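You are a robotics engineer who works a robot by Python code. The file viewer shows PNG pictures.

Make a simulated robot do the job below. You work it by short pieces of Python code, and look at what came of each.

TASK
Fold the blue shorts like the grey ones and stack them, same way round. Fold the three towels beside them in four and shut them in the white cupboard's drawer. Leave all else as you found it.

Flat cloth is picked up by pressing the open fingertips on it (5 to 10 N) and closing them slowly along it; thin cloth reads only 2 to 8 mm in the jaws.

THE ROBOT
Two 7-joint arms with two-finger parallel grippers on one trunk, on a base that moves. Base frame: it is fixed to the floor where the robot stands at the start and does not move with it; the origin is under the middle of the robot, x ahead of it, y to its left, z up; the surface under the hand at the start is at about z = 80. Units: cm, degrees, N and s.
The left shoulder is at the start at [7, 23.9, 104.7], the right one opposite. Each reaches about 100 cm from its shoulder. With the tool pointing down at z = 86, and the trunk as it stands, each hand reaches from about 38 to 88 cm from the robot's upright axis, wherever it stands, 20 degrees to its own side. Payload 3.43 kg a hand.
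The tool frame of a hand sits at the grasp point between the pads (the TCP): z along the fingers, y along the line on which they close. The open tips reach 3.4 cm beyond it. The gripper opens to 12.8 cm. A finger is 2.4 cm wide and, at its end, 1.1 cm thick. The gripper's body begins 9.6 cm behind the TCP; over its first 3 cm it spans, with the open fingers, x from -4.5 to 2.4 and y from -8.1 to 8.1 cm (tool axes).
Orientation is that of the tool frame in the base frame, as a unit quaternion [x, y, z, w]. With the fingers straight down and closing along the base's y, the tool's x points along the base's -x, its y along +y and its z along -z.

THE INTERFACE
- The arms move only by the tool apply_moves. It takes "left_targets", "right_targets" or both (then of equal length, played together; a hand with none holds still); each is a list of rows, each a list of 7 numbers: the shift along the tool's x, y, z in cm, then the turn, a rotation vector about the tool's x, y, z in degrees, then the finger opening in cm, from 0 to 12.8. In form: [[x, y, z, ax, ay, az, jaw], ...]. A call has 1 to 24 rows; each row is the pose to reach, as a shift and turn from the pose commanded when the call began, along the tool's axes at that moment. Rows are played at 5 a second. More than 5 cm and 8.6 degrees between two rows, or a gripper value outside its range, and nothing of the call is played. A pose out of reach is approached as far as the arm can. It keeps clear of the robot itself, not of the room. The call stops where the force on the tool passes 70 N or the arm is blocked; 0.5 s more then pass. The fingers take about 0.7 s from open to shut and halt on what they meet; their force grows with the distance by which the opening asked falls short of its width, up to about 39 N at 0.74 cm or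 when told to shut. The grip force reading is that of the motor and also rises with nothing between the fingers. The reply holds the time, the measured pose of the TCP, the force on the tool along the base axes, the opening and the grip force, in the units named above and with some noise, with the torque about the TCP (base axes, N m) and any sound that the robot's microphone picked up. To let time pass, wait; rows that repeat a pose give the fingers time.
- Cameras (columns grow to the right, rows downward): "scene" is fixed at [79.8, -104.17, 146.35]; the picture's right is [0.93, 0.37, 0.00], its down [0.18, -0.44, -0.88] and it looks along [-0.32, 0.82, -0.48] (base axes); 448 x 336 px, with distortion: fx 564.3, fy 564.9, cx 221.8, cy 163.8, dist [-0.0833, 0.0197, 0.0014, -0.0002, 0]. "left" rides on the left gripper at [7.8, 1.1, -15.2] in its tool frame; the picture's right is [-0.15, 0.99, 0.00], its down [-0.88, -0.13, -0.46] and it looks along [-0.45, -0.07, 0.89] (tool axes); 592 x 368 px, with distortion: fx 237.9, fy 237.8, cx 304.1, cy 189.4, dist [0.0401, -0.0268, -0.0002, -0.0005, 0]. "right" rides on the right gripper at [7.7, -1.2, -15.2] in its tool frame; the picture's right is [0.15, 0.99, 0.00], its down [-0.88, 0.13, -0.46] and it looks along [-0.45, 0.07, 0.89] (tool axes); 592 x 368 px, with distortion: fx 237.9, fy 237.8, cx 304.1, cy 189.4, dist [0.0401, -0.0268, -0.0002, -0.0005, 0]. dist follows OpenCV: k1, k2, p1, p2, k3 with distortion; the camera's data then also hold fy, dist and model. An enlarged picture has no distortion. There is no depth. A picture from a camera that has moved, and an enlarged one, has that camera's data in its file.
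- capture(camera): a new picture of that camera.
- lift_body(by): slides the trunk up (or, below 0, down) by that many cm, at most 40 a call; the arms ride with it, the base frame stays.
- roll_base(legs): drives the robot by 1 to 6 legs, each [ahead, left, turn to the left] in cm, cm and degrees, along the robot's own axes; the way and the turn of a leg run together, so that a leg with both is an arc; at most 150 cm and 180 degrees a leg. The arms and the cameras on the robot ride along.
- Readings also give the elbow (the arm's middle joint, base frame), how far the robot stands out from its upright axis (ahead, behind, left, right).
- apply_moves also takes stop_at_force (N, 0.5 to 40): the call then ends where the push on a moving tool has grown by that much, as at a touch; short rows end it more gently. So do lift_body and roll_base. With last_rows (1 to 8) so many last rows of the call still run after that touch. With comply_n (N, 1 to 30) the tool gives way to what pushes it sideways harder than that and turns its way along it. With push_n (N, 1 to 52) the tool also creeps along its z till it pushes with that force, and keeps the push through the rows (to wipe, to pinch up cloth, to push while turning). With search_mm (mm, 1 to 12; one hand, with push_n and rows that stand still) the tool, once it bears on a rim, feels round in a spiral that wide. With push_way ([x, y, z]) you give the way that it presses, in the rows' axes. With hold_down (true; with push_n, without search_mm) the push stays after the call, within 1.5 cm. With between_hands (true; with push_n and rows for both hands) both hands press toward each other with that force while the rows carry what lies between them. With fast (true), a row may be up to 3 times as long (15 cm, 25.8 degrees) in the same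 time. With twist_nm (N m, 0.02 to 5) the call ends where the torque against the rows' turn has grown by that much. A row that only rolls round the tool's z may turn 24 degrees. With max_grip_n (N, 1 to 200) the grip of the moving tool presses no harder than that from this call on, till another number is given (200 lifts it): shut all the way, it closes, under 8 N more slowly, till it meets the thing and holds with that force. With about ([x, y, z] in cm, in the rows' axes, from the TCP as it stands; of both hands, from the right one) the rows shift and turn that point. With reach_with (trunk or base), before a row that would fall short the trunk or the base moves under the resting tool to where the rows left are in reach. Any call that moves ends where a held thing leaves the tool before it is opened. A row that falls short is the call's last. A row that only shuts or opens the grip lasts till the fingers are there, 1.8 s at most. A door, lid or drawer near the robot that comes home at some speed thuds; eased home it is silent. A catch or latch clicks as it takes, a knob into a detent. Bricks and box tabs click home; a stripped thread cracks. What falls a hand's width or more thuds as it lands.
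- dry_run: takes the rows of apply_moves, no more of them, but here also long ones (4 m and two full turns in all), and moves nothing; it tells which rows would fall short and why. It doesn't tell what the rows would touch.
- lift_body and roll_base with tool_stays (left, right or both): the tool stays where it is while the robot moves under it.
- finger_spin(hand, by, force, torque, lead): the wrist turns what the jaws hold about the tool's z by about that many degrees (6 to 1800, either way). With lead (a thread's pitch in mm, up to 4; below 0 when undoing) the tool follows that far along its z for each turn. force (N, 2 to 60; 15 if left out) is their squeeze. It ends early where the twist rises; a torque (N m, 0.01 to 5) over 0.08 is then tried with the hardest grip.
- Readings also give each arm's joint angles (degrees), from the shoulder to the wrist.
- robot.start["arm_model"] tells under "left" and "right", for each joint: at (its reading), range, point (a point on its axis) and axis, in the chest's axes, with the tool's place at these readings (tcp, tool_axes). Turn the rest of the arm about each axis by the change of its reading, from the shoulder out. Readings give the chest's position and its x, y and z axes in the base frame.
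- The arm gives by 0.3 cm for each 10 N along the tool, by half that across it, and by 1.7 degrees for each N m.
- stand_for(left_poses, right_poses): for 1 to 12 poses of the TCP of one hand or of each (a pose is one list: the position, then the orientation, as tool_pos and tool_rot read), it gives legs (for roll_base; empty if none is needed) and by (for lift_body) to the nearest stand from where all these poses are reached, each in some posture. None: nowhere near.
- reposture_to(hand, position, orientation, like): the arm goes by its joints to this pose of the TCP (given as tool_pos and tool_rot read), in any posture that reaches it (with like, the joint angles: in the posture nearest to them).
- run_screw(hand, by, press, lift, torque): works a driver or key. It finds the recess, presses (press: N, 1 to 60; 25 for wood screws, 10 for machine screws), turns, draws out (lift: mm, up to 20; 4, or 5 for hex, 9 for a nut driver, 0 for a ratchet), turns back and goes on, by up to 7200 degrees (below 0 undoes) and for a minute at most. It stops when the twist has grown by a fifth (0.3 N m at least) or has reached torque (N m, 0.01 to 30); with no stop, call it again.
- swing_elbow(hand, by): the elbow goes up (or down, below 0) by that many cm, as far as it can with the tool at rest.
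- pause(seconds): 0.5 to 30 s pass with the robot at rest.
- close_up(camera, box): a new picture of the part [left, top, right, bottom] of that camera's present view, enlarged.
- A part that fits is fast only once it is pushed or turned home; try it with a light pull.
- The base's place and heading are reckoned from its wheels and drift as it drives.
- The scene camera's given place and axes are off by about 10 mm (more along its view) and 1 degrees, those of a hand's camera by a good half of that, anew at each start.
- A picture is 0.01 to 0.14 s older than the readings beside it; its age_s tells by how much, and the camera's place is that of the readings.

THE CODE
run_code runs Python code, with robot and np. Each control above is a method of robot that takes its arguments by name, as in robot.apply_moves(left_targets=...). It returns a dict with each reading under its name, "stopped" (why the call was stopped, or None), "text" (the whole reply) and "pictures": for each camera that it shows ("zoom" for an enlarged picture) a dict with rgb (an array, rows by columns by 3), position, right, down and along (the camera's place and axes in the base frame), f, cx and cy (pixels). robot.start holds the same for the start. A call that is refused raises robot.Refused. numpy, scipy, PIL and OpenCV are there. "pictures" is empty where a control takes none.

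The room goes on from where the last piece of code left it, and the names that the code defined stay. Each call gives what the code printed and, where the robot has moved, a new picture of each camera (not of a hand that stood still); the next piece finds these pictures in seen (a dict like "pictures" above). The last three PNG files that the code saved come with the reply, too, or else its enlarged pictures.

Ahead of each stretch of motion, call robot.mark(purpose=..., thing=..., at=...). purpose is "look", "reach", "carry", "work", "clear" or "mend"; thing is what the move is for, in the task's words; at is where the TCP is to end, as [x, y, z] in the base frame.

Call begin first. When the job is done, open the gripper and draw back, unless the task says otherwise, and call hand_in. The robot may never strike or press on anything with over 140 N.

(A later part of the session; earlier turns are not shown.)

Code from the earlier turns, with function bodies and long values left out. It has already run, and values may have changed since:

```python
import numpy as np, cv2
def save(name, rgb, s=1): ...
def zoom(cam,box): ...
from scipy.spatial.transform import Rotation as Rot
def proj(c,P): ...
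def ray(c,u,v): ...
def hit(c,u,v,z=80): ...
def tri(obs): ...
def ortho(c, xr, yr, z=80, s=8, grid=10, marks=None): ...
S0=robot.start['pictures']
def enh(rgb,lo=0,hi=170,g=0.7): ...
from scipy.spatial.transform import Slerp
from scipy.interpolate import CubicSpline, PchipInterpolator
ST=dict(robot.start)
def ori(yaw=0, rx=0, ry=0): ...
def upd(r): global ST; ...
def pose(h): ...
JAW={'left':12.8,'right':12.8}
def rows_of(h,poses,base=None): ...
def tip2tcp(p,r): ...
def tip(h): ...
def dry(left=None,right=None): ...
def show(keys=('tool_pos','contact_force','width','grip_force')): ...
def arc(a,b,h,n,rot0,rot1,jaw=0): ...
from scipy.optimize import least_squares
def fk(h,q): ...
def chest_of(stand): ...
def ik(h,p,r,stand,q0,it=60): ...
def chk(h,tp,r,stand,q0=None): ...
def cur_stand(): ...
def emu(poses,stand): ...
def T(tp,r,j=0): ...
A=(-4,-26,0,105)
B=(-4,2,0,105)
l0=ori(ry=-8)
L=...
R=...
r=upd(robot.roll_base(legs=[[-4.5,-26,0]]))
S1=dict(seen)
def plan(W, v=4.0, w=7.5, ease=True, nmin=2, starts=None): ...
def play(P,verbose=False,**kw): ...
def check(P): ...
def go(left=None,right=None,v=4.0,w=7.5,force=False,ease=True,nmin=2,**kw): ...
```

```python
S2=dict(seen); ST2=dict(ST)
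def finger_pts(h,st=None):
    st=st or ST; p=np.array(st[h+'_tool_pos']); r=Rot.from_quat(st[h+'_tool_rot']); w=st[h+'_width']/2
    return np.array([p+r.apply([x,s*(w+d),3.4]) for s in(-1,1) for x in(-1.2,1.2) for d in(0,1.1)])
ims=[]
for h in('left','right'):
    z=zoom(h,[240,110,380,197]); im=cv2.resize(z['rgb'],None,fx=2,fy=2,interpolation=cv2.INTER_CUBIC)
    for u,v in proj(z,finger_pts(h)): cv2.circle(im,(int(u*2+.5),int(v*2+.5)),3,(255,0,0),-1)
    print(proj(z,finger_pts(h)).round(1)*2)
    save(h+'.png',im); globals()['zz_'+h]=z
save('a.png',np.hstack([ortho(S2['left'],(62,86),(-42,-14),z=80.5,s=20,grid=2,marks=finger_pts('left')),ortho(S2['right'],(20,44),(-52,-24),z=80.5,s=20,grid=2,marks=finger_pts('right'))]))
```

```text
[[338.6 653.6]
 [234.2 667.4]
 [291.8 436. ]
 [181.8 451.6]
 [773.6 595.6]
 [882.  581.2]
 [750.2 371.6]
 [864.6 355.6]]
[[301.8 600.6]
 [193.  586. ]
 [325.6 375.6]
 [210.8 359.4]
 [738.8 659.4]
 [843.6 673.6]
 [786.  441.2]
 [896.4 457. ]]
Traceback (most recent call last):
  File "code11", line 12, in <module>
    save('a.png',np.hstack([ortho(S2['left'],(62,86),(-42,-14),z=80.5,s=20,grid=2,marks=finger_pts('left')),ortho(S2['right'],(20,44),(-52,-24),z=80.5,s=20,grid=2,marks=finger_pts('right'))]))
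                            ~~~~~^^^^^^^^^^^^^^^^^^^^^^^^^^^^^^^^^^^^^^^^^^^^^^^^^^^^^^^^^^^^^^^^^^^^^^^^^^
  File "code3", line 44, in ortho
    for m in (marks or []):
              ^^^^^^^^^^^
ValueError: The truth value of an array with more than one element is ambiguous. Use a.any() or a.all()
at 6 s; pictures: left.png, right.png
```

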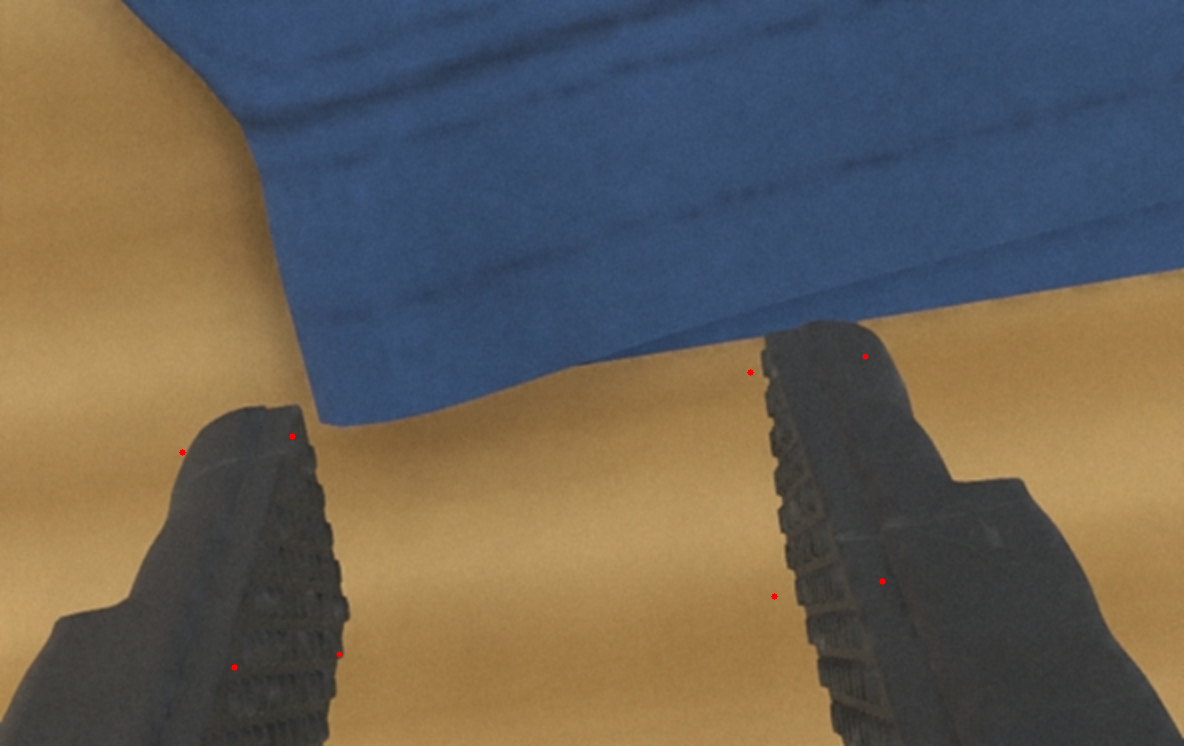

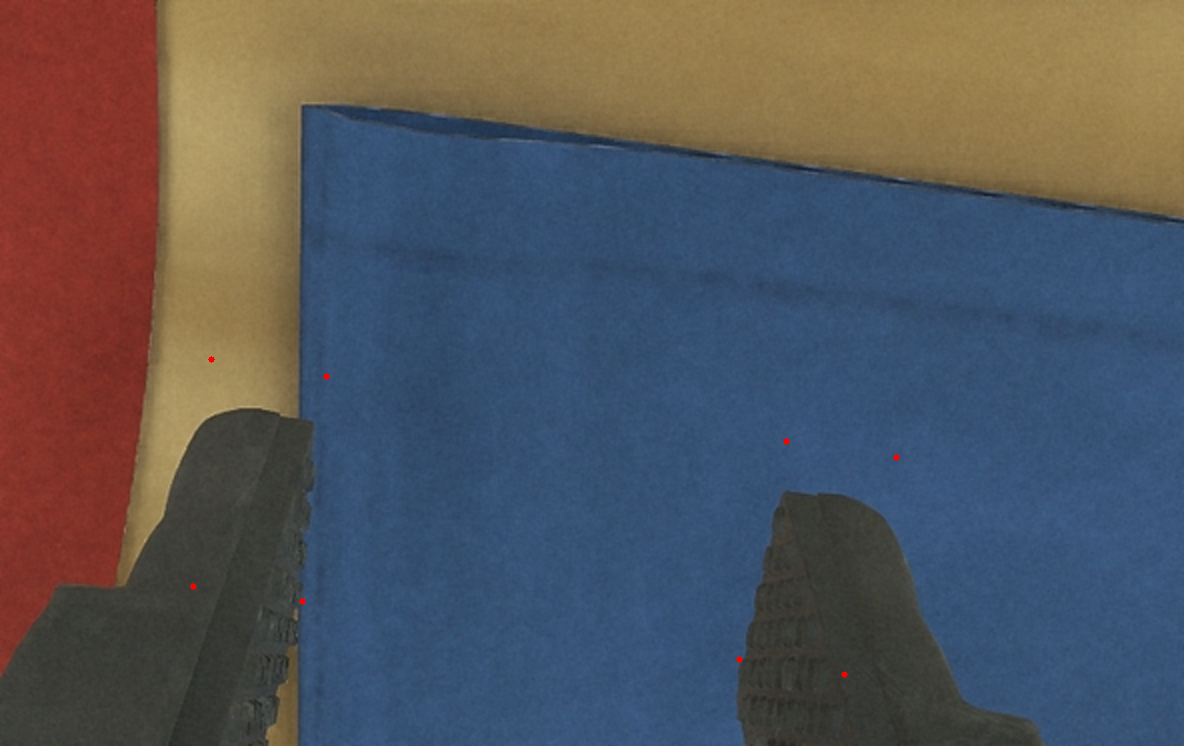

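```python
CORR={}
def camR(c): return np.array([c['right'],c['down'],c['along']]).T
def fix(c,name):
    if name not in CORR or c.get('fixed'): return c
    rv,dt=CORR[name]; Rm=camR(c); u,s,vt=np.linalg.svd(Rm); Rm=u@vt; c=dict(c)
    c['position']=np.array(c['position'])+Rm@dt; Rm=Rm@Rot.from_rotvec(rv).as_matrix()
    c['right'],c['down'],c['along']=Rm.T; c['fixed']=True; return c
obs={'left':[(301,405),(763,337)],'right':[(313,421),(783,491)]}
for h in obs:
    z=globals()['zz_'+h]; p,r=pose(h); w=ST[h+'_width']/2
    P=np.array([p+r.apply([1.12,s*w,3.35]) for s in(-1,1)])
    def f(x):
        CORR[h]=(np.radians(x[:3]),x[3:]); return np.r_[((proj(fix(z,h),P)-np.array(obs[h])/2)/1.5).ravel(),x[:3]/0.6,x[3:]/0.3]
    s=least_squares(f,np.zeros(6)); f(s.x); print(h,s.x.round(2),s.fun[:4].round(1))
def O(c,name,xr,yr,z=80.3,s=8,grid=10,marks=None): return ortho(fix(c,name),xr,yr,z,s,grid,None if marks is None else list(marks))
save('a.png',np.hstack([O(S2['left'],'left',(62,86),(-42,-14),z=80.8,s=20,grid=2,marks=finger_pts('left')),O(S2['right'],'right',(20,44),(-52,-24),z=80.5,s=20,grid=2,marks=finger_pts('right'))]))
a=O(S0['left'],'left',(20,100),(-70,60)); b=O(S0['right'],'right',(20,100),(-70,60)); 
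save('b.png',cv2.addWeighted(a,.5,b,.5,0))
```

```text
left [-0.37 -0.11  0.18 -0.07  0.26  0.11] [ 0.1 -0.2 -0.1  0.2]
right [ 0.35  0.07 -0.25  0.05 -0.28  0.3 ] [ 0.4  0.3 -0.4 -0.4]
at 6 s; pictures: a.png, b.png
```

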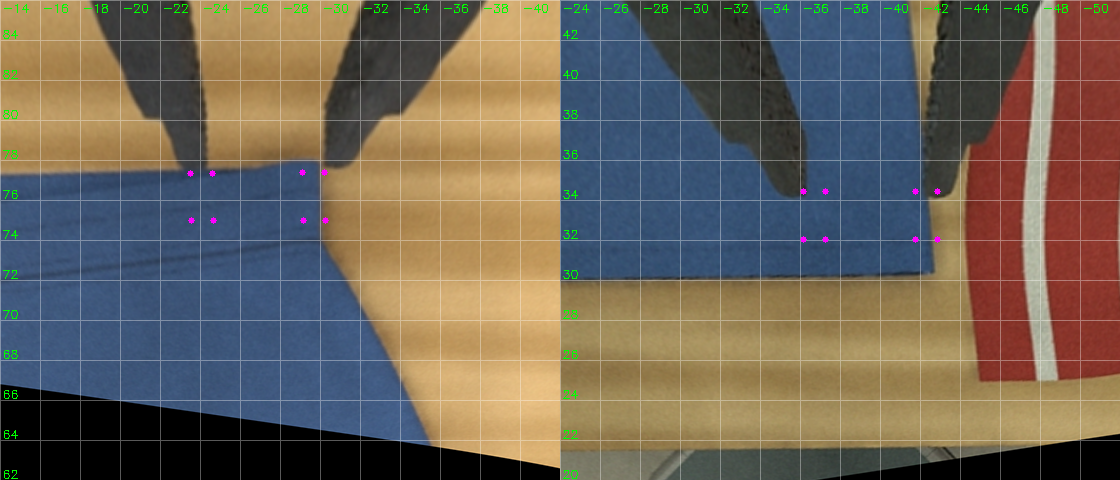

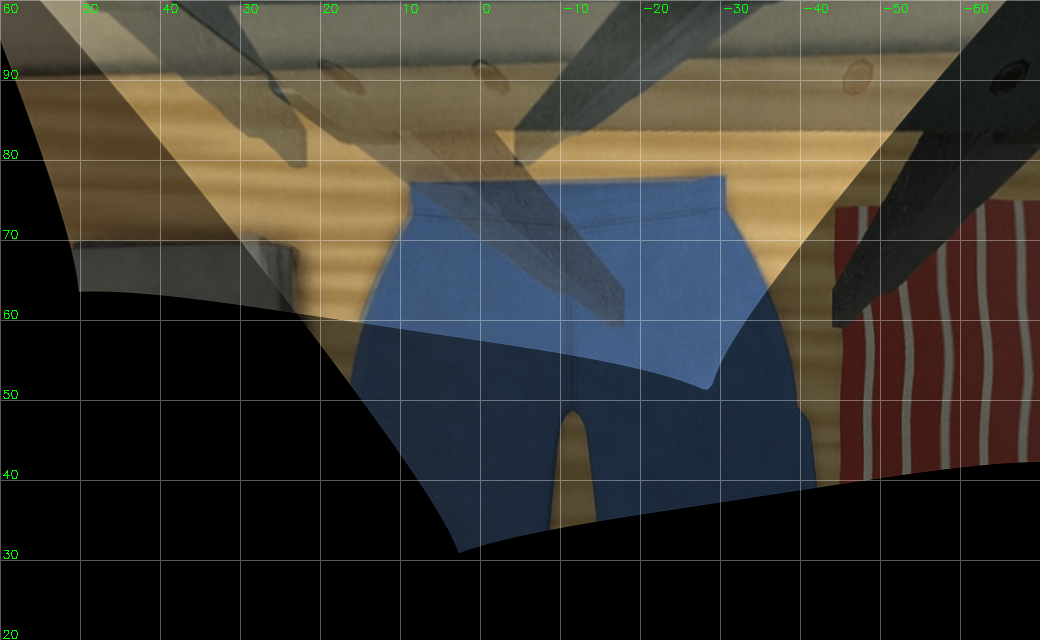

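```python
robot.mark(purpose='reach',thing='blue shorts',at=[75.4,-27.1,83.5])
go(left=[([75.8,-27.1,81.2],ori(ry=-8),4.5)],right=[([32.6,-39.7,81.2],ori(),4.5)],v=2.5)
show()
def still(hs,jaws,**kw):
    a={h+'_targets':[[0,0,0,0,0,0,float(j)] for j in (jaws[h] if isinstance(jaws,dict) else jaws)] for h in hs}
    r=upd(robot.apply_moves(**a,**kw))
    for h in hs: JAW[h]=a[h+'_targets'][-1][6]
    ex=[l for l in r['text'].split('\n') if l.split(':')[0] not in robot.start and 'joints allow' not in l]
    if ex: print(ex)
    return r
still(['left','right'],[4.5]*5,push_n=7); show()
```

```text
["left joints allow a turn about the tool's z of: [210.0, -130.0]", "right joints allow a turn about the tool's z of: [250.0, -90.0]"]
left tool_pos=[75.33, -27.1, 84.55] contact_force=[0.0, -0.7, 1.2] width=4.5 grip_force=0.1 tip [ 75.8 -27.1  81.2]
right tool_pos=[32.56, -39.63, 84.65] contact_force=[-0.3, 0.0, 0.4] width=4.5 grip_force=0.0 tip [ 32.6 -39.6  81.2]
t 6.8 stopped None base [-4.52, -25.72, -0.0] chest [-3.89, -26.12, 104.68]
['left_mean force: [-0.18, -0.35, 1.32]', 'right_mean force: [-0.36, 0.25, 0.6]']
left tool_pos=[75.36, -27.1, 83.99] contact_force=[-0.4, -0.1, 1.4] width=4.5 grip_force=0.2 tip [ 75.8 -27.1  80.6]
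right tool_pos=[32.57, -39.66, 83.64] contact_force=[-1.0, 0.5, 1.8] width=4.5 grip_force=0.1 tip [ 32.6 -39.7  80.2]
t 8.3 stopped None base [-4.52, -25.72, -0.0] chest [-3.92, -26.13, 104.68]
at 8 s; pictures: scene, right, left
```

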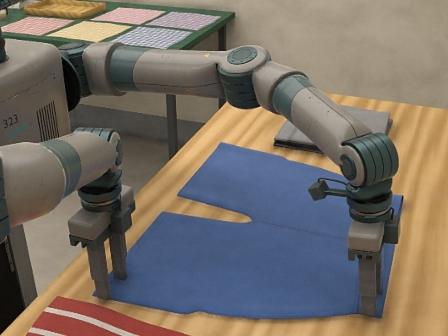

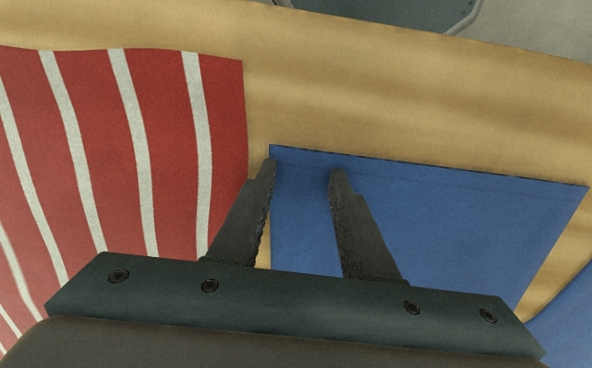

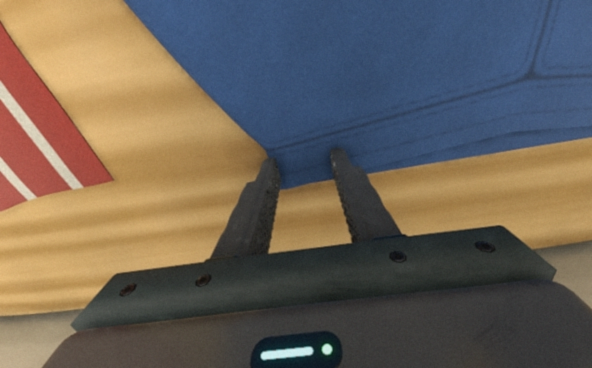

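```python
still(['left','right'],[4.5]*6,push_n=7); show()
```

```text
['left_mean force: [-0.7, 0.57, 4.55]', 'right_mean force: [-0.62, -0.32, 5.18]']
left tool_pos=[75.39, -27.1, 83.86] contact_force=[-1.4, 0.4, 6.8] width=4.5 grip_force=0.0 tip [ 75.9 -27.1  80.5]
right tool_pos=[32.56, -39.66, 83.58] contact_force=[-0.8, -0.5, 6.4] width=4.5 grip_force=0.1 tip [ 32.6 -39.6  80.2]
t 9.7 stopped None base [-4.52, -25.72, -0.0] chest [-4.03, -26.13, 104.68]
at 10 s; pictures: scene
```

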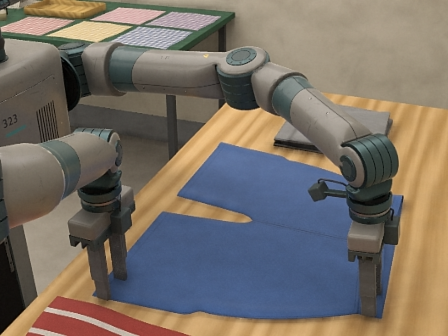

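```python
still(['left','right'],[3.9,3.3,2.7,2.1,1.5,0.9,0.3,0,0],push_n=7); show()
zl=zoom('left',[224,100,384,200]); zr=zoom('right',[224,100,384,200])
save('a.png',np.hstack([zl['rgb'],zr['rgb']]))
```

```text
['left_mean force: [-1.54, -0.05, 7.14]', 'right_mean force: [0.32, 1.68, 7.11]']
left tool_pos=[75.37, -27.1, 83.92] contact_force=[-1.5, -1.1, 6.7] width=0.47 grip_force=38.7 tip [ 75.9 -27.1  80.6]
right tool_pos=[32.64, -39.58, 83.58] contact_force=[-0.2, 2.3, 7.6] width=0.49 grip_force=39.1 tip [ 32.6 -39.6  80.2]
t 15.5 stopped None base [-4.52, -25.72, -0.0] chest [-4.02, -26.11, 104.68]
at 16 s; pictures: scene, right, left, a.png
```

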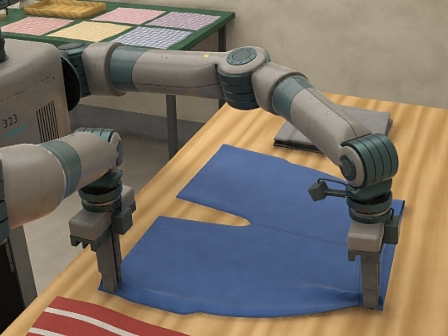

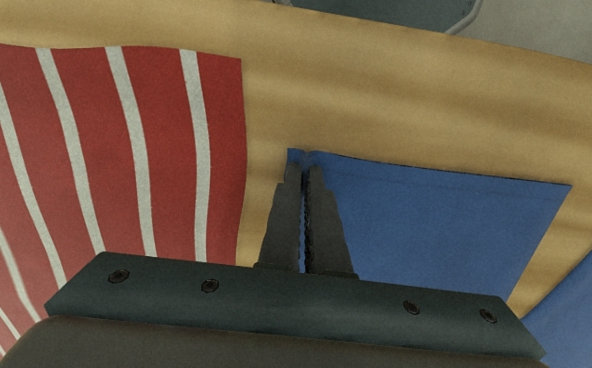

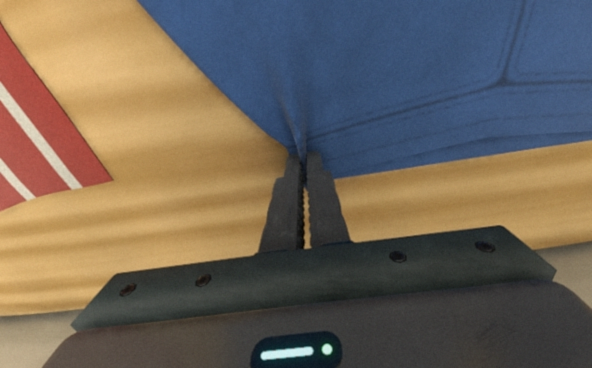

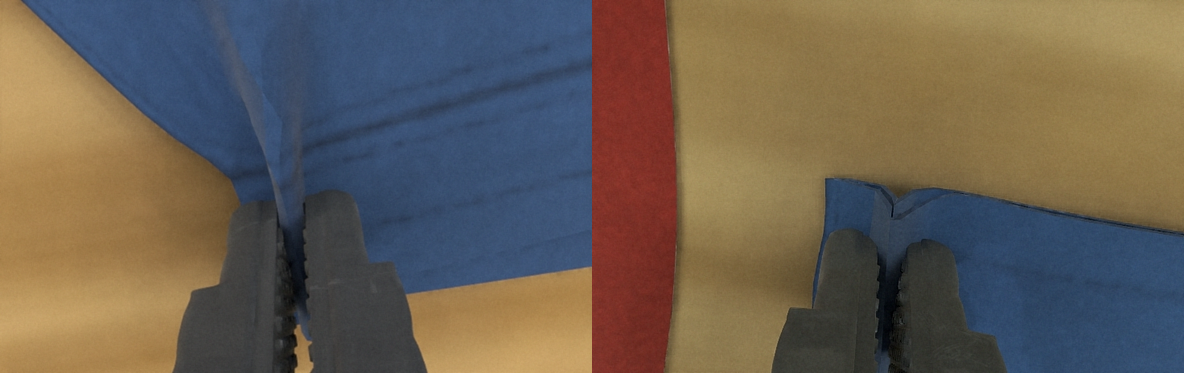

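```python
S3=dict(seen)
a=ortho(S0['scene'],(20,90),(-50,30),z=80.3,s=8); b=ortho(S3['scene'],(20,90),(-50,30),z=80.3,s=8)
save('a.png',np.hstack([a,b]))
save('b.png',np.hstack([O(S3['left'],'left',(20,90),(-50,30)),O(S3['right'],'right',(20,90),(-50,30))]))
```

```text
at 16 s; pictures: a.png, b.png
```

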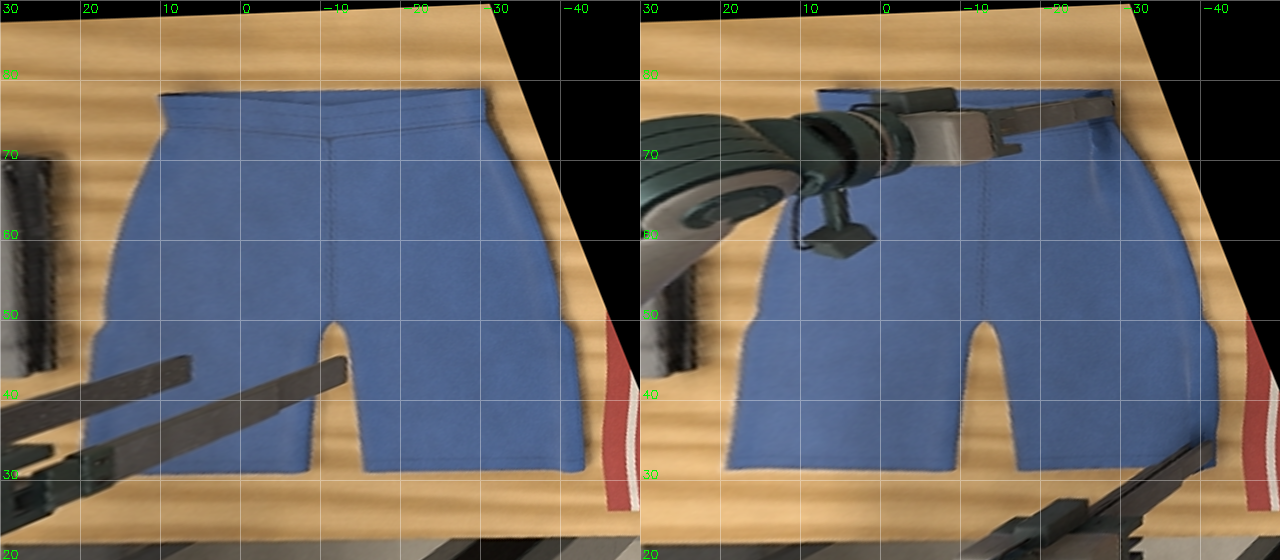

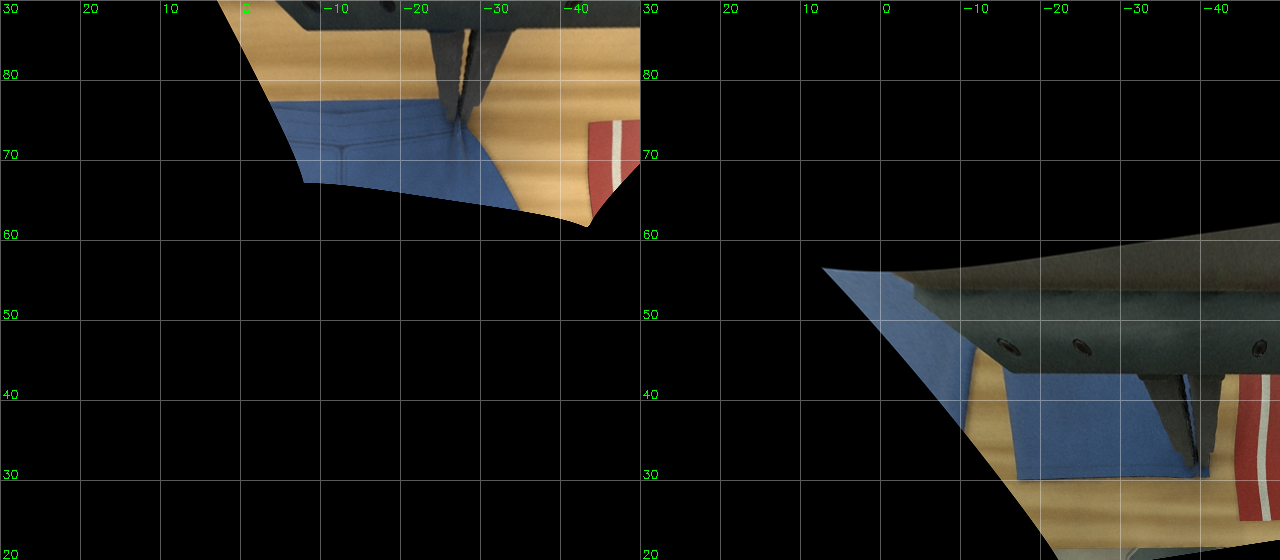

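```python
robot.mark(purpose='work',thing='blue shorts',at=[75.5,2,85])
go(left=[([75.8,-26.3,84.3],ori(ry=-8),0),([75.7,-23.6,88.7],ori(ry=-8,rx=-5),0)],
   right=[([32.8,-36,88.5],ori(),0),([32.9,-24,99.5],ori(rx=-5),0)],v=2.5); show()
```

```text
["left joints allow a turn about the tool's z of: [210.0, -130.0]", "right joints allow a turn about the tool's z of: [300.0, -110.0]"]
left tool_pos=[75.34, -23.3, 91.79] contact_force=[-0.8, -0.8, 0.7] width=0.47 grip_force=38.7 tip [ 75.8 -23.6  88.4]
right tool_pos=[32.94, -23.64, 102.57] contact_force=[-0.1, 0.2, -0.8] width=0.49 grip_force=38.4 tip [ 32.9 -24.   99.2]
t 19.3 stopped None base [-4.52, -25.72, -0.0] chest [-3.9, -26.03, 104.59]
at 19 s; pictures: scene, right, left
```

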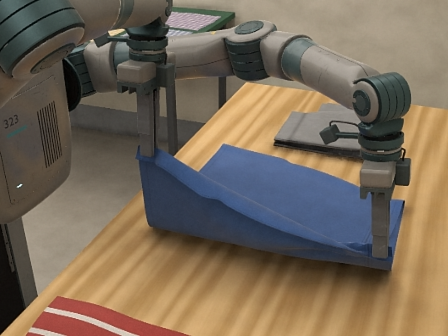

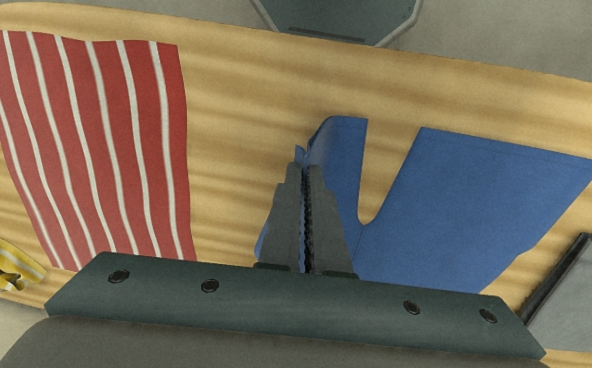

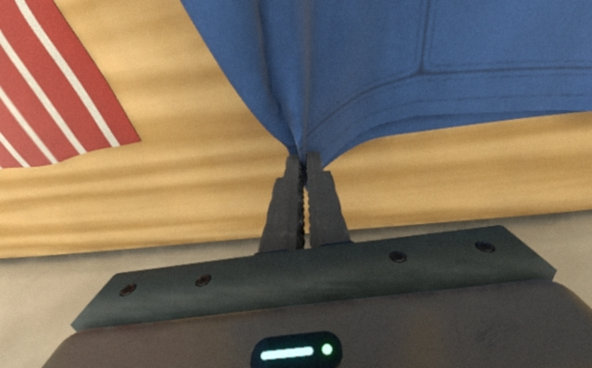

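```python
r=upd(robot.roll_base(legs=[[0,22,0]])); show()
S4=dict(seen) if False else {k:robot.capture(camera=k)['pictures'][k] for k in('scene','left','right')}
save('a.png',ortho(S4['scene'],(20,90),(-40,40),z=80.3,s=10))
save('b.png',np.hstack([O(S4['left'],'left',(20,90),(-30,50)),O(S4['right'],'right',(20,90),(-30,50))]))
```

```text
left tool_pos=[75.22, -1.18, 91.79] contact_force=[-0.6, -0.3, 0.8] width=0.47 grip_force=39.3 tip [75.7 -1.5 88.4]
right tool_pos=[32.75, -1.55, 102.56] contact_force=[0.2, 0.0, -0.3] width=0.49 grip_force=38.8 tip [32.7 -1.9 99.2]
t 21.4 stopped None base [-4.9, -3.78, 0.2] chest [-4.03, -3.96, 104.59]
at 22 s; pictures: scene, right, left, a.png, b.png
```

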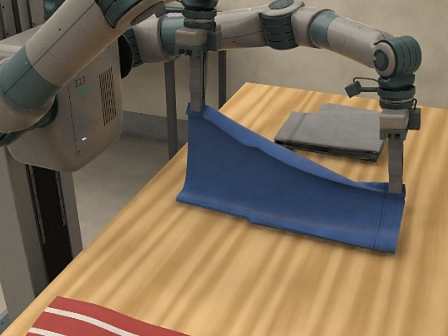

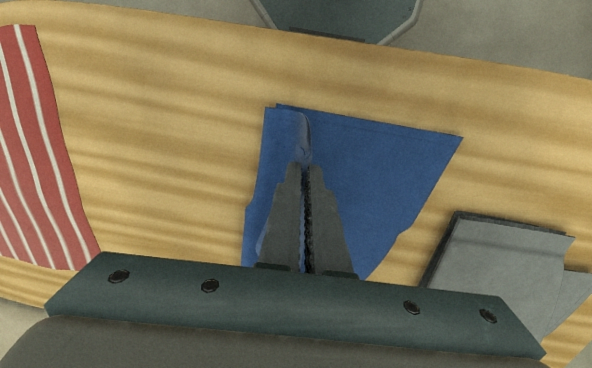

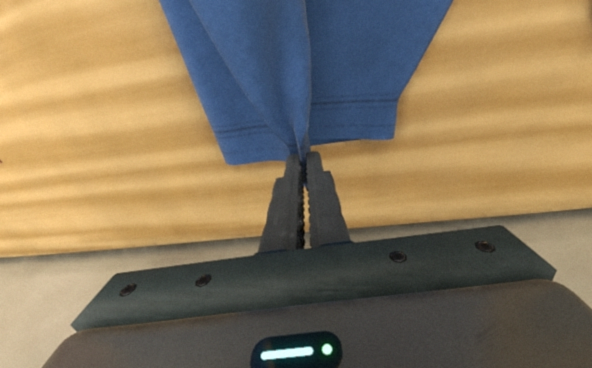

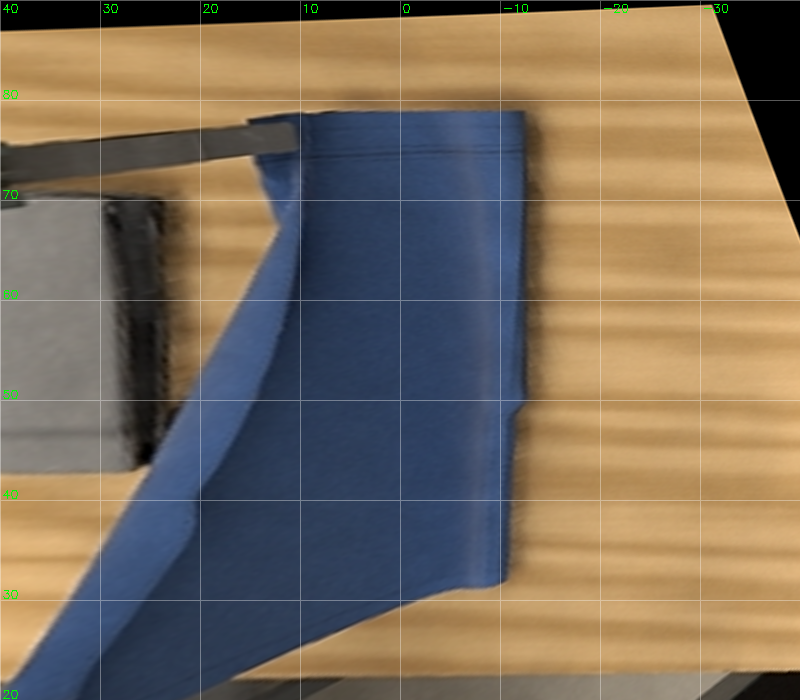

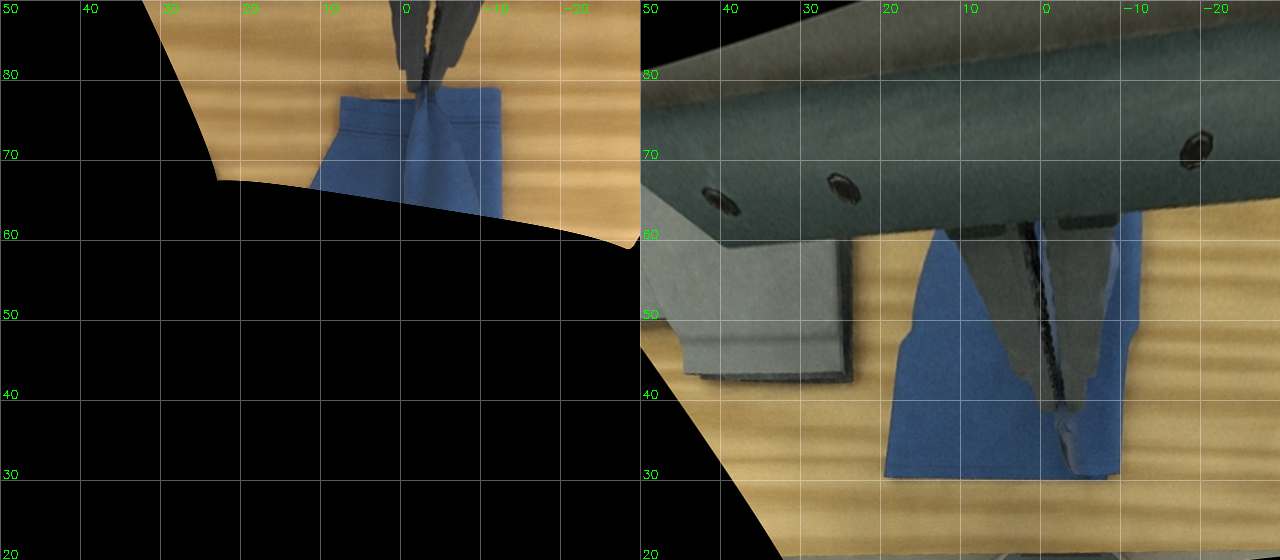

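```python
def follow(h,poses,stands,q0=None,pr=True):
    q=np.array(q0 if q0 is not None else ST[h+'_joint angles']); res=[]
    for (tp,r),st in zip(poses,stands):
        q,e,m,pts=ik(h,tip2tcp(tp,r),r,st,q,it=40); res.append((e,m.min(),m.argmin()+1))
    return q,res,pts
for st in [(-5,15,0,105),(-5,15,0,120),(-5,25,0,120),(-5,25,0,130),(-5,35,0,120),(-5,20,0,135),(-10,25,0,120)]:
    for tl in (45,60):
        n=6; s0=np.array(cur_stand()); sts=[tuple(s0+(np.array(st)-s0)*min(1,(i+1)/3)) for i in range(n)]
        o=[]
        for h,e,ry in(('left',[75.7,2.5,82.5],-8),('right',[32.7,14,82.5],0)):
            a=tip(h); ps=[(a+(np.array(e)-a)*max(0,(i-2)/3),ori(ry=ry,rx=-5-(tl-5)*max(0,(i-2)/3))) for i in range(n)]
            q,res,pts=follow(h,ps,sts); o.append(f"{h} maxerr {max(x[0] for x in res):.1f} end {res[-1][0]:.1f} m {res[-1][1]:.0f} j{res[-1][2]} elbow {pts[3].round(0)}")
        print(st,tl,*o)
```

```text
(-5, 15, 0, 105) 45 left maxerr 4.1 end 0.0 m 29 j2 elbow [44. 40. 99.] right maxerr 0.0 end 0.0 m 8 j2 elbow [ 39.   5. 120.]
(-5, 15, 0, 105) 60 left maxerr 4.1 end 0.0 m 31 j2 elbow [43. 42. 94.] right maxerr 0.0 end 0.0 m 0 j2 elbow [ 39.  11. 116.]
(-5, 15, 0, 120) 45 left maxerr 7.8 end 0.0 m 24 j2 elbow [ 42.  36. 106.] right maxerr 0.0 end 0.0 m 7 j2 elbow [ 42.   6. 119.]
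(-5, 15, 0, 120) 60 left maxerr 7.8 end 0.0 m 22 j2 elbow [ 41.  36. 103.] right maxerr 0.0 end 0.0 m 0 j2 elbow [ 40.  10. 115.]
(-5, 25, 0, 120) 45 left maxerr 18.8 end 1.2 m 3 j4 elbow [ 40.  32. 110.] right maxerr 0.0 end 0.0 m 18 j2 elbow [ 44.   8. 121.]
(-5, 25, 0, 120) 60 left maxerr 18.8 end 1.6 m 2 j4 elbow [ 40.  35. 108.] right maxerr 0.0 end 0.0 m 9 j2 elbow [ 43.  14. 118.]
(-5, 25, 0, 130) 45 left maxerr 18.7 end 4.1 m 3 j4 elbow [ 38.  33. 115.] right maxerr 0.0 end 0.0 m 16 j6 elbow [ 43.   7. 120.]
(-5, 25, 0, 130) 60 left maxerr 18.7 end 4.8 m 5 j4 elbow [ 38.  36. 112.] right maxerr 0.0 end 0.0 m 8 j6 elbow [ 41.  13. 118.]
(-5, 35, 0, 120) 45 left maxerr 13.2 end 6.3 m 0 j2 elbow [ 39.  39. 110.] right maxerr 0.1 end 0.0 m 18 j6 elbow [ 45.   8. 121.]
(-5, 35, 0, 120) 60 left maxerr 13.2 end 4.8 m 6 j2 elbow [ 39.  44. 105.] right maxerr 0.0 end 0.0 m 12 j6 elbow [ 45.  15. 119.]
(-5, 20, 0, 135) 45 left maxerr 12.3 end 4.4 m 3 j4 elbow [ 38.  30. 117.] right maxerr 0.0 end 0.0 m 14 j2 elbow [ 41.   6. 120.]
(-5, 20, 0, 135) 60 left maxerr 12.3 end 5.6 m 5 j4 elbow [ 38.  33. 115.] right maxerr 0.0 end 0.0 m 4 j6 elbow [ 38.  11. 117.]
(-10, 25, 0, 120) 45 left maxerr 18.4 end 5.3 m 0 j4 elbow [ 35.  32. 111.] right maxerr 0.0 end 0.0 m 17 j6 elbow [ 39.   6. 121.]
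(-10, 25, 0, 120) 60 left maxerr 18.4 end 5.7 m 2 j4 elbow [ 35.  35. 108.] right maxerr 0.0 end 0.0 m 9 j6 elbow [ 38.  13. 119.]
at 22 s; pictures: none, as the robot has not moved
```

```python
for st in [(0,12,0,104.6),(0,15,0,104.6),(-2,14,0,104.6)]:
  for tl in (50,60):
    print(st,tl)
    L=emu([T(tip('left'),pose('left')[1]),T([75.7,0,87],ori(ry=-8,rx=-tl*.7)),T([75.7,2.5,83],ori(ry=-8,rx=-tl)),T([75.7,9,84],ori(ry=-8,rx=-tl))],st)
    R=emu([T(tip('right'),pose('right')[1]),T([32.7,8,93],ori(rx=-tl*.7)),T([32.7,14,83],ori(rx=-tl)),T([32.7,20,84],ori(rx=-tl*.8))],st)
    dry(L,R)
```

```text
(0, 12, 0, 104.6) 50
right hand would fall short: row 4 (row 4: the arm would meet the other arm; short by 3.4 cm and 6.0 degrees; the last pose is in reach with the trunk moved by 5.0 cm; with reach_with the robot looks for a place from which the rows are in reach)
(0, 12, 0, 104.6) 60
right hand would fall short: row 3, 4 (row 3: joint 2, 6 at its end (1 is at the shoulder); short by 2.1 cm and 3.0 degrees; no clear posture reaches the last pose from here; it does with the base 0.0 cm ahead and 10.0 to the left; it does with the tool turned by [0.0, 20.0, -22.0] degrees about the base axes; with reach_with the robot looks for a place from which the rows are in reach)
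(0, 15, 0, 104.6) 50
every row is in reach
(0, 15, 0, 104.6) 60
right hand would fall short: row 4 (row 4: the arm would meet the other arm; short by 2.4 cm and 5.0 degrees; the last pose is in reach with the trunk moved by 5.0 cm; with reach_with the robot looks for a place from which the rows are in reach)
(-2, 14, 0, 104.6) 50
every row is in reach
(-2, 14, 0, 104.6) 60
right hand would fall short: row 4 (row 4: the arm would meet the other arm; short by 4.5 cm and 9.0 degrees; the last pose is in reach with the trunk moved by 5.0 cm; with reach_with the robot looks for a place from which the rows are in reach)
at 22 s; pictures: scene
```

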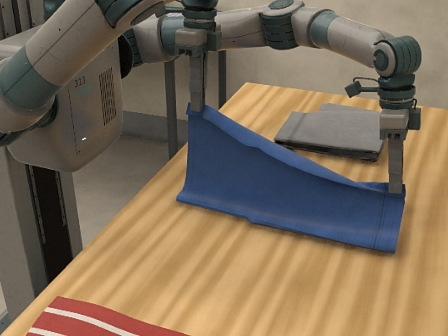

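```python
r=upd(robot.roll_base(legs=[[4.5,19.5,0]],tool_stays='both')); show()
go(left=[([75.8,0.2,87.0],ori(ry=-8,rx=-40),0),([75.9,1.6,84.3],ori(ry=-8,rx=-56),0)],
   right=[([32.7,7.5,94],ori(rx=-40),0),([32.6,13,86],ori(rx=-56),0)],v=3.5); show()
```

```text
left tool_pos=[75.35, -1.52, 91.82] contact_force=[-0.6, 0.0, 0.6] width=0.47 grip_force=38.7 tip [75.8 -1.8 88.5]
right tool_pos=[32.8, -1.98, 102.52] contact_force=[0.2, 0.7, -0.2] width=0.49 grip_force=38.9 tip [32.8 -2.3 99.1]
t 26.9 stopped None base [-0.21, 15.63, 0.3] chest [0.32, 15.01, 104.65]
["left joints allow a turn about the tool's z of: [210.0, -160.0]", "right joints allow a turn about the tool's z of: [0.0, -110.0]"]
left tool_pos=[75.37, 4.64, 86.16] contact_force=[-1.4, -1.3, 1.4] width=0.44 grip_force=39.4 tip [75.8  1.8 84.3]
right tool_pos=[32.58, 16.0, 87.89] contact_force=[0.7, -1.6, 0.1] width=0.47 grip_force=39.1 tip [32.6 13.2 86. ]
t 30.3 stopped None base [-0.21, 15.62, 0.3] chest [0.35, 15.31, 104.63]
at 30 s; pictures: scene, right, left
```

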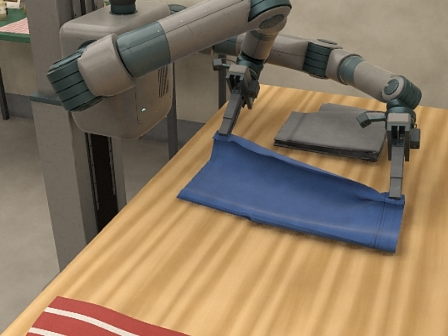

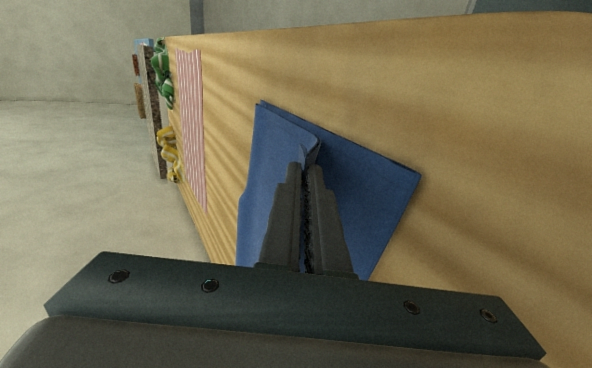

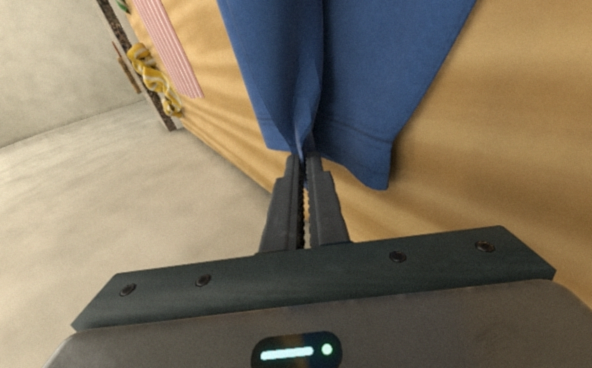

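```python
S5=dict(seen)
save('a.png',zoom('scene',[170,110,420,297])['rgb'],2.4)
save('b.png',np.hstack([zoom('left',[204,60,444,210])['rgb'],zoom('right',[204,80,444,230])['rgb']]))
save('c.png',zoom('right',[100,20,260,200])['rgb'],2)
```

```text
at 30 s; pictures: a.png, b.png, c.png
```

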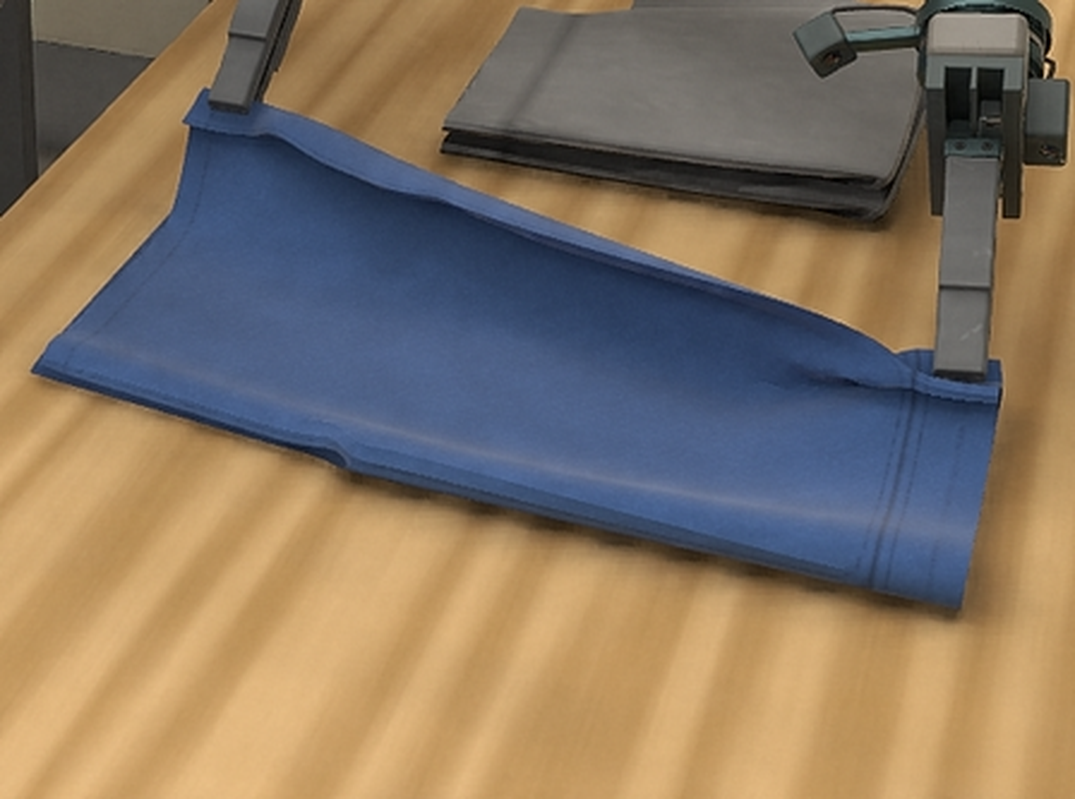

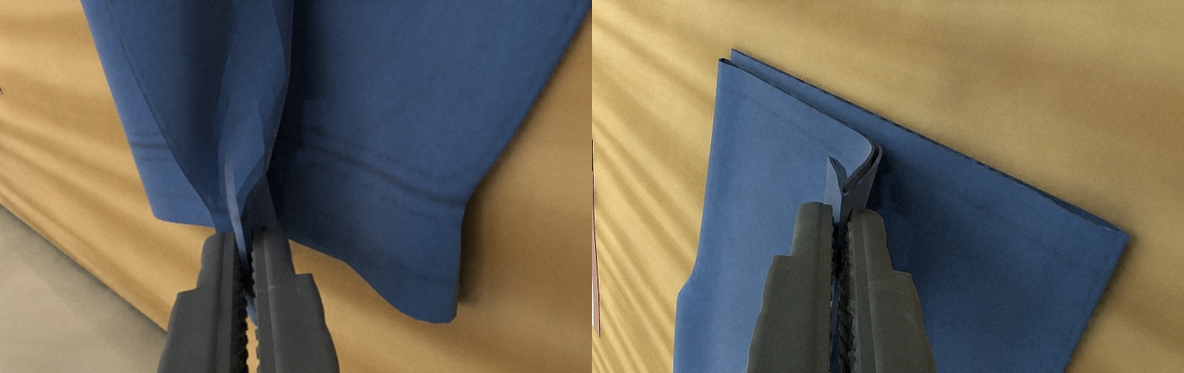

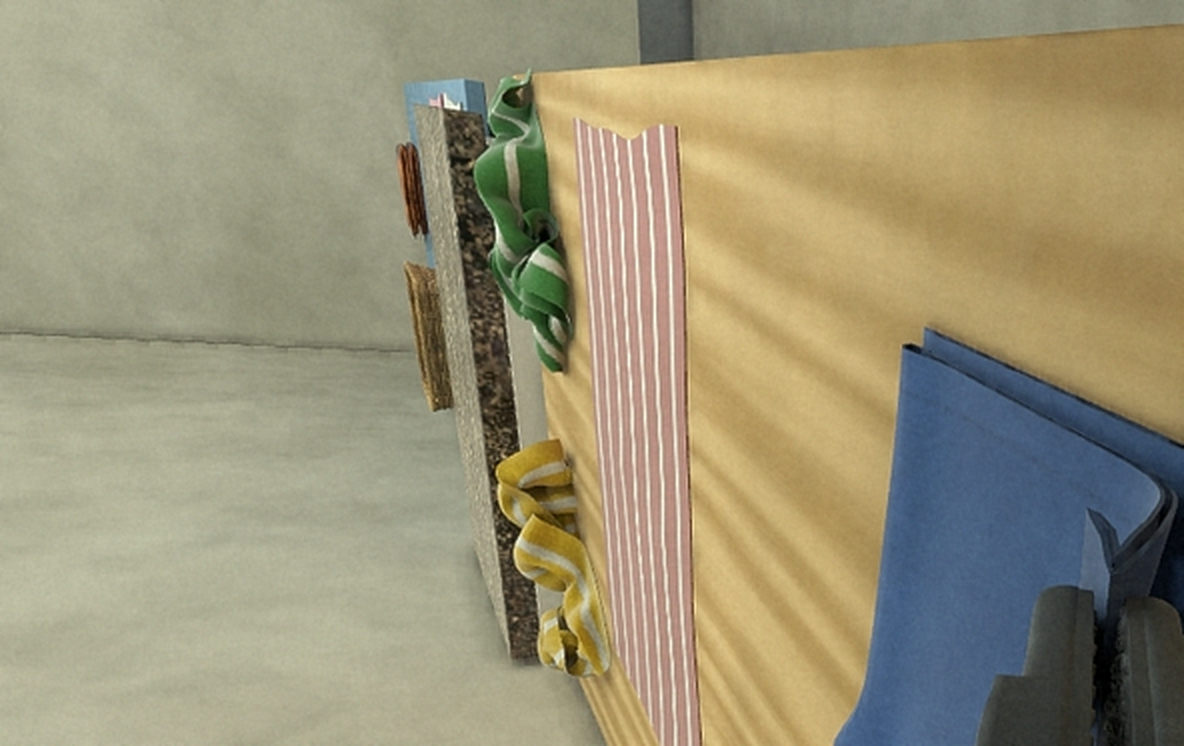

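```python
go(left=[([75.9,2.8,83.3],ori(ry=-8,rx=-56),0)],right=[([32.5,15.6,83.5],ori(rx=-55),0)],v=1.5)
robot.mark(purpose='clear',thing='blue shorts',at=[76,12,92])
still(['left','right'],[2.6])
go(left=[([75.9,7.5,84.3],ori(ry=-8,rx=-52),2.6),([75.5,10,91],ori(ry=-8,rx=-30),3)],right=[([32.5,19.5,84.6],ori(rx=-47),2.6),([33,19,92],ori(rx=-25),3)],v=3.5); show()
```

```text
["left joints allow a turn about the tool's z of: [0.0, -160.0]", "right joints allow a turn about the tool's z of: [0.0, -110.0]"]
['left_mean force: [-1.18, -1.71, 1.18]', 'right_mean force: [0.88, -1.52, -0.03]']
DRY: right hand would fall short: row 2, 3 (row 2: the arm would meet the other arm; short by 1.8 cm and 5.0 degrees; another posture of the arm reaches the last pose; with reach_with the robot looks for a place from which the rows are in reach) of 6
Traceback (most recent call last):
  File "code23", line 5, in <module>
    go(left=[([75.9,7.5,84.3],ori(ry=-8,rx=-52),2.6),([75.5,10,91],ori(ry=-8,rx=-30),3)],right=[([32.5,19.5,84.6],ori(rx=-47),2.6),([33,19,92],ori(rx=-25),3)],v=3.5); show()
    ~~^^^^^^^^^^^^^^^^^^^^^^^^^^^^^^^^^^^^^^^^^^^^^^^^^^^^^^^^^^^^^^^^^^^^^^^^^^^^^^^^^^^^^^^^^^^^^^^^^^^^^^^^^^^^^^^^^^^^^^^^^^^^^^^^^^^^^^^^^^^^^^^^^^^^^^^^^^^^^^^
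  File "code10", line 52, in go
    if not check(P) and not force: raise RuntimeError('not in reach')
                                   ^^^^^^^^^^^^^^^^^^^^^^^^^^^^^^^^^^
RuntimeError: not in reach
at 33 s; pictures: scene, right, left
```

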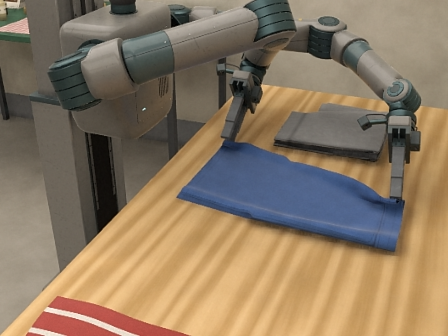

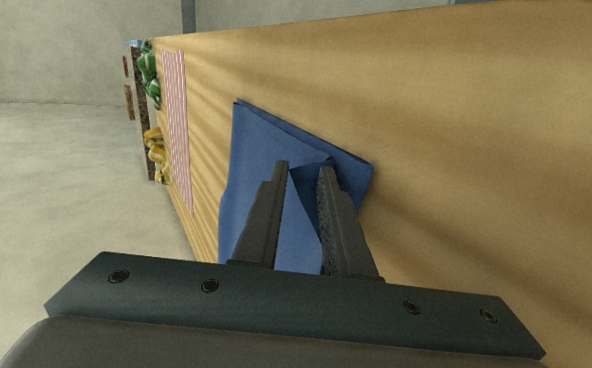

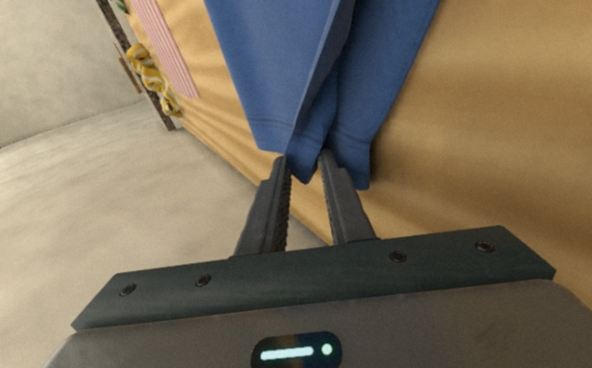

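```python
go(left=[([75.9,7.8,84.6],ori(ry=-8,rx=-45),2.6),([75.5,10,91],ori(ry=-8,rx=-20),3)],right=[([32.5,20.3,84.8],ori(rx=-38),2.6),([33,21,92],ori(rx=-15),3)],v=3.5); show()
save('a.png',zoom('scene',[170,110,420,297])['rgb'],2.4)
```

```text
DRY: right hand would fall short: row 2, 3 (row 2: the arm would meet the other arm; short by 0.5 cm and 2.0 degrees; another posture of the arm reaches the last pose; with reach_with the robot looks for a place from which the rows are in reach) of 8
Traceback (most recent call last):
  File "code24", line 2, in <module>
    go(left=[([75.9,7.8,84.6],ori(ry=-8,rx=-45),2.6),([75.5,10,91],ori(ry=-8,rx=-20),3)],right=[([32.5,20.3,84.8],ori(rx=-38),2.6),([33,21,92],ori(rx=-15),3)],v=3.5); show()
    ~~^^^^^^^^^^^^^^^^^^^^^^^^^^^^^^^^^^^^^^^^^^^^^^^^^^^^^^^^^^^^^^^^^^^^^^^^^^^^^^^^^^^^^^^^^^^^^^^^^^^^^^^^^^^^^^^^^^^^^^^^^^^^^^^^^^^^^^^^^^^^^^^^^^^^^^^^^^^^^^^
  File "code10", line 52, in go
    if not check(P) and not force: raise RuntimeError('not in reach')
                                   ^^^^^^^^^^^^^^^^^^^^^^^^^^^^^^^^^^
RuntimeError: not in reach
at 34 s; pictures: scene
```

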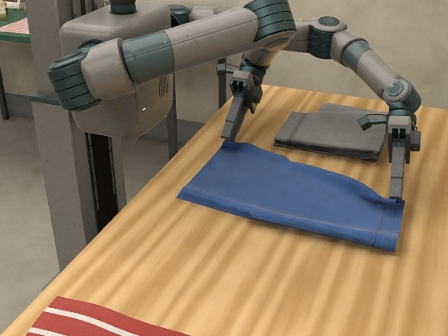

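```python
go(left=[([75.9,7.8,84.6],ori(ry=-8,rx=-45),2.6),([75.5,10,91],ori(ry=-8,rx=-20),3)],right=[([32.5,20,84.8],ori(rx=-30),2.6),([33,20,92],ori(rx=-8),3)],v=3.5); show()
save('a.png',zoom('scene',[170,110,420,297])['rgb'],2.4)
```

```text
["left joints allow a turn about the tool's z of: [220.0, -140.0]", "right joints allow a turn about the tool's z of: [260.0, -120.0]"]
left tool_pos=[75.0, 11.07, 94.17] contact_force=[0.5, -0.8, 1.0] width=2.86 grip_force=0.1 tip [75.5  9.9 91. ]
right tool_pos=[32.97, 20.42, 95.32] contact_force=[-0.3, 0.4, -0.5] width=2.86 grip_force=0.2 tip [33. 20. 92.]
t 36.7 stopped None base [-0.21, 15.62, 0.3] chest [0.35, 15.24, 104.64]
at 37 s; pictures: scene, right, left, a.png
```

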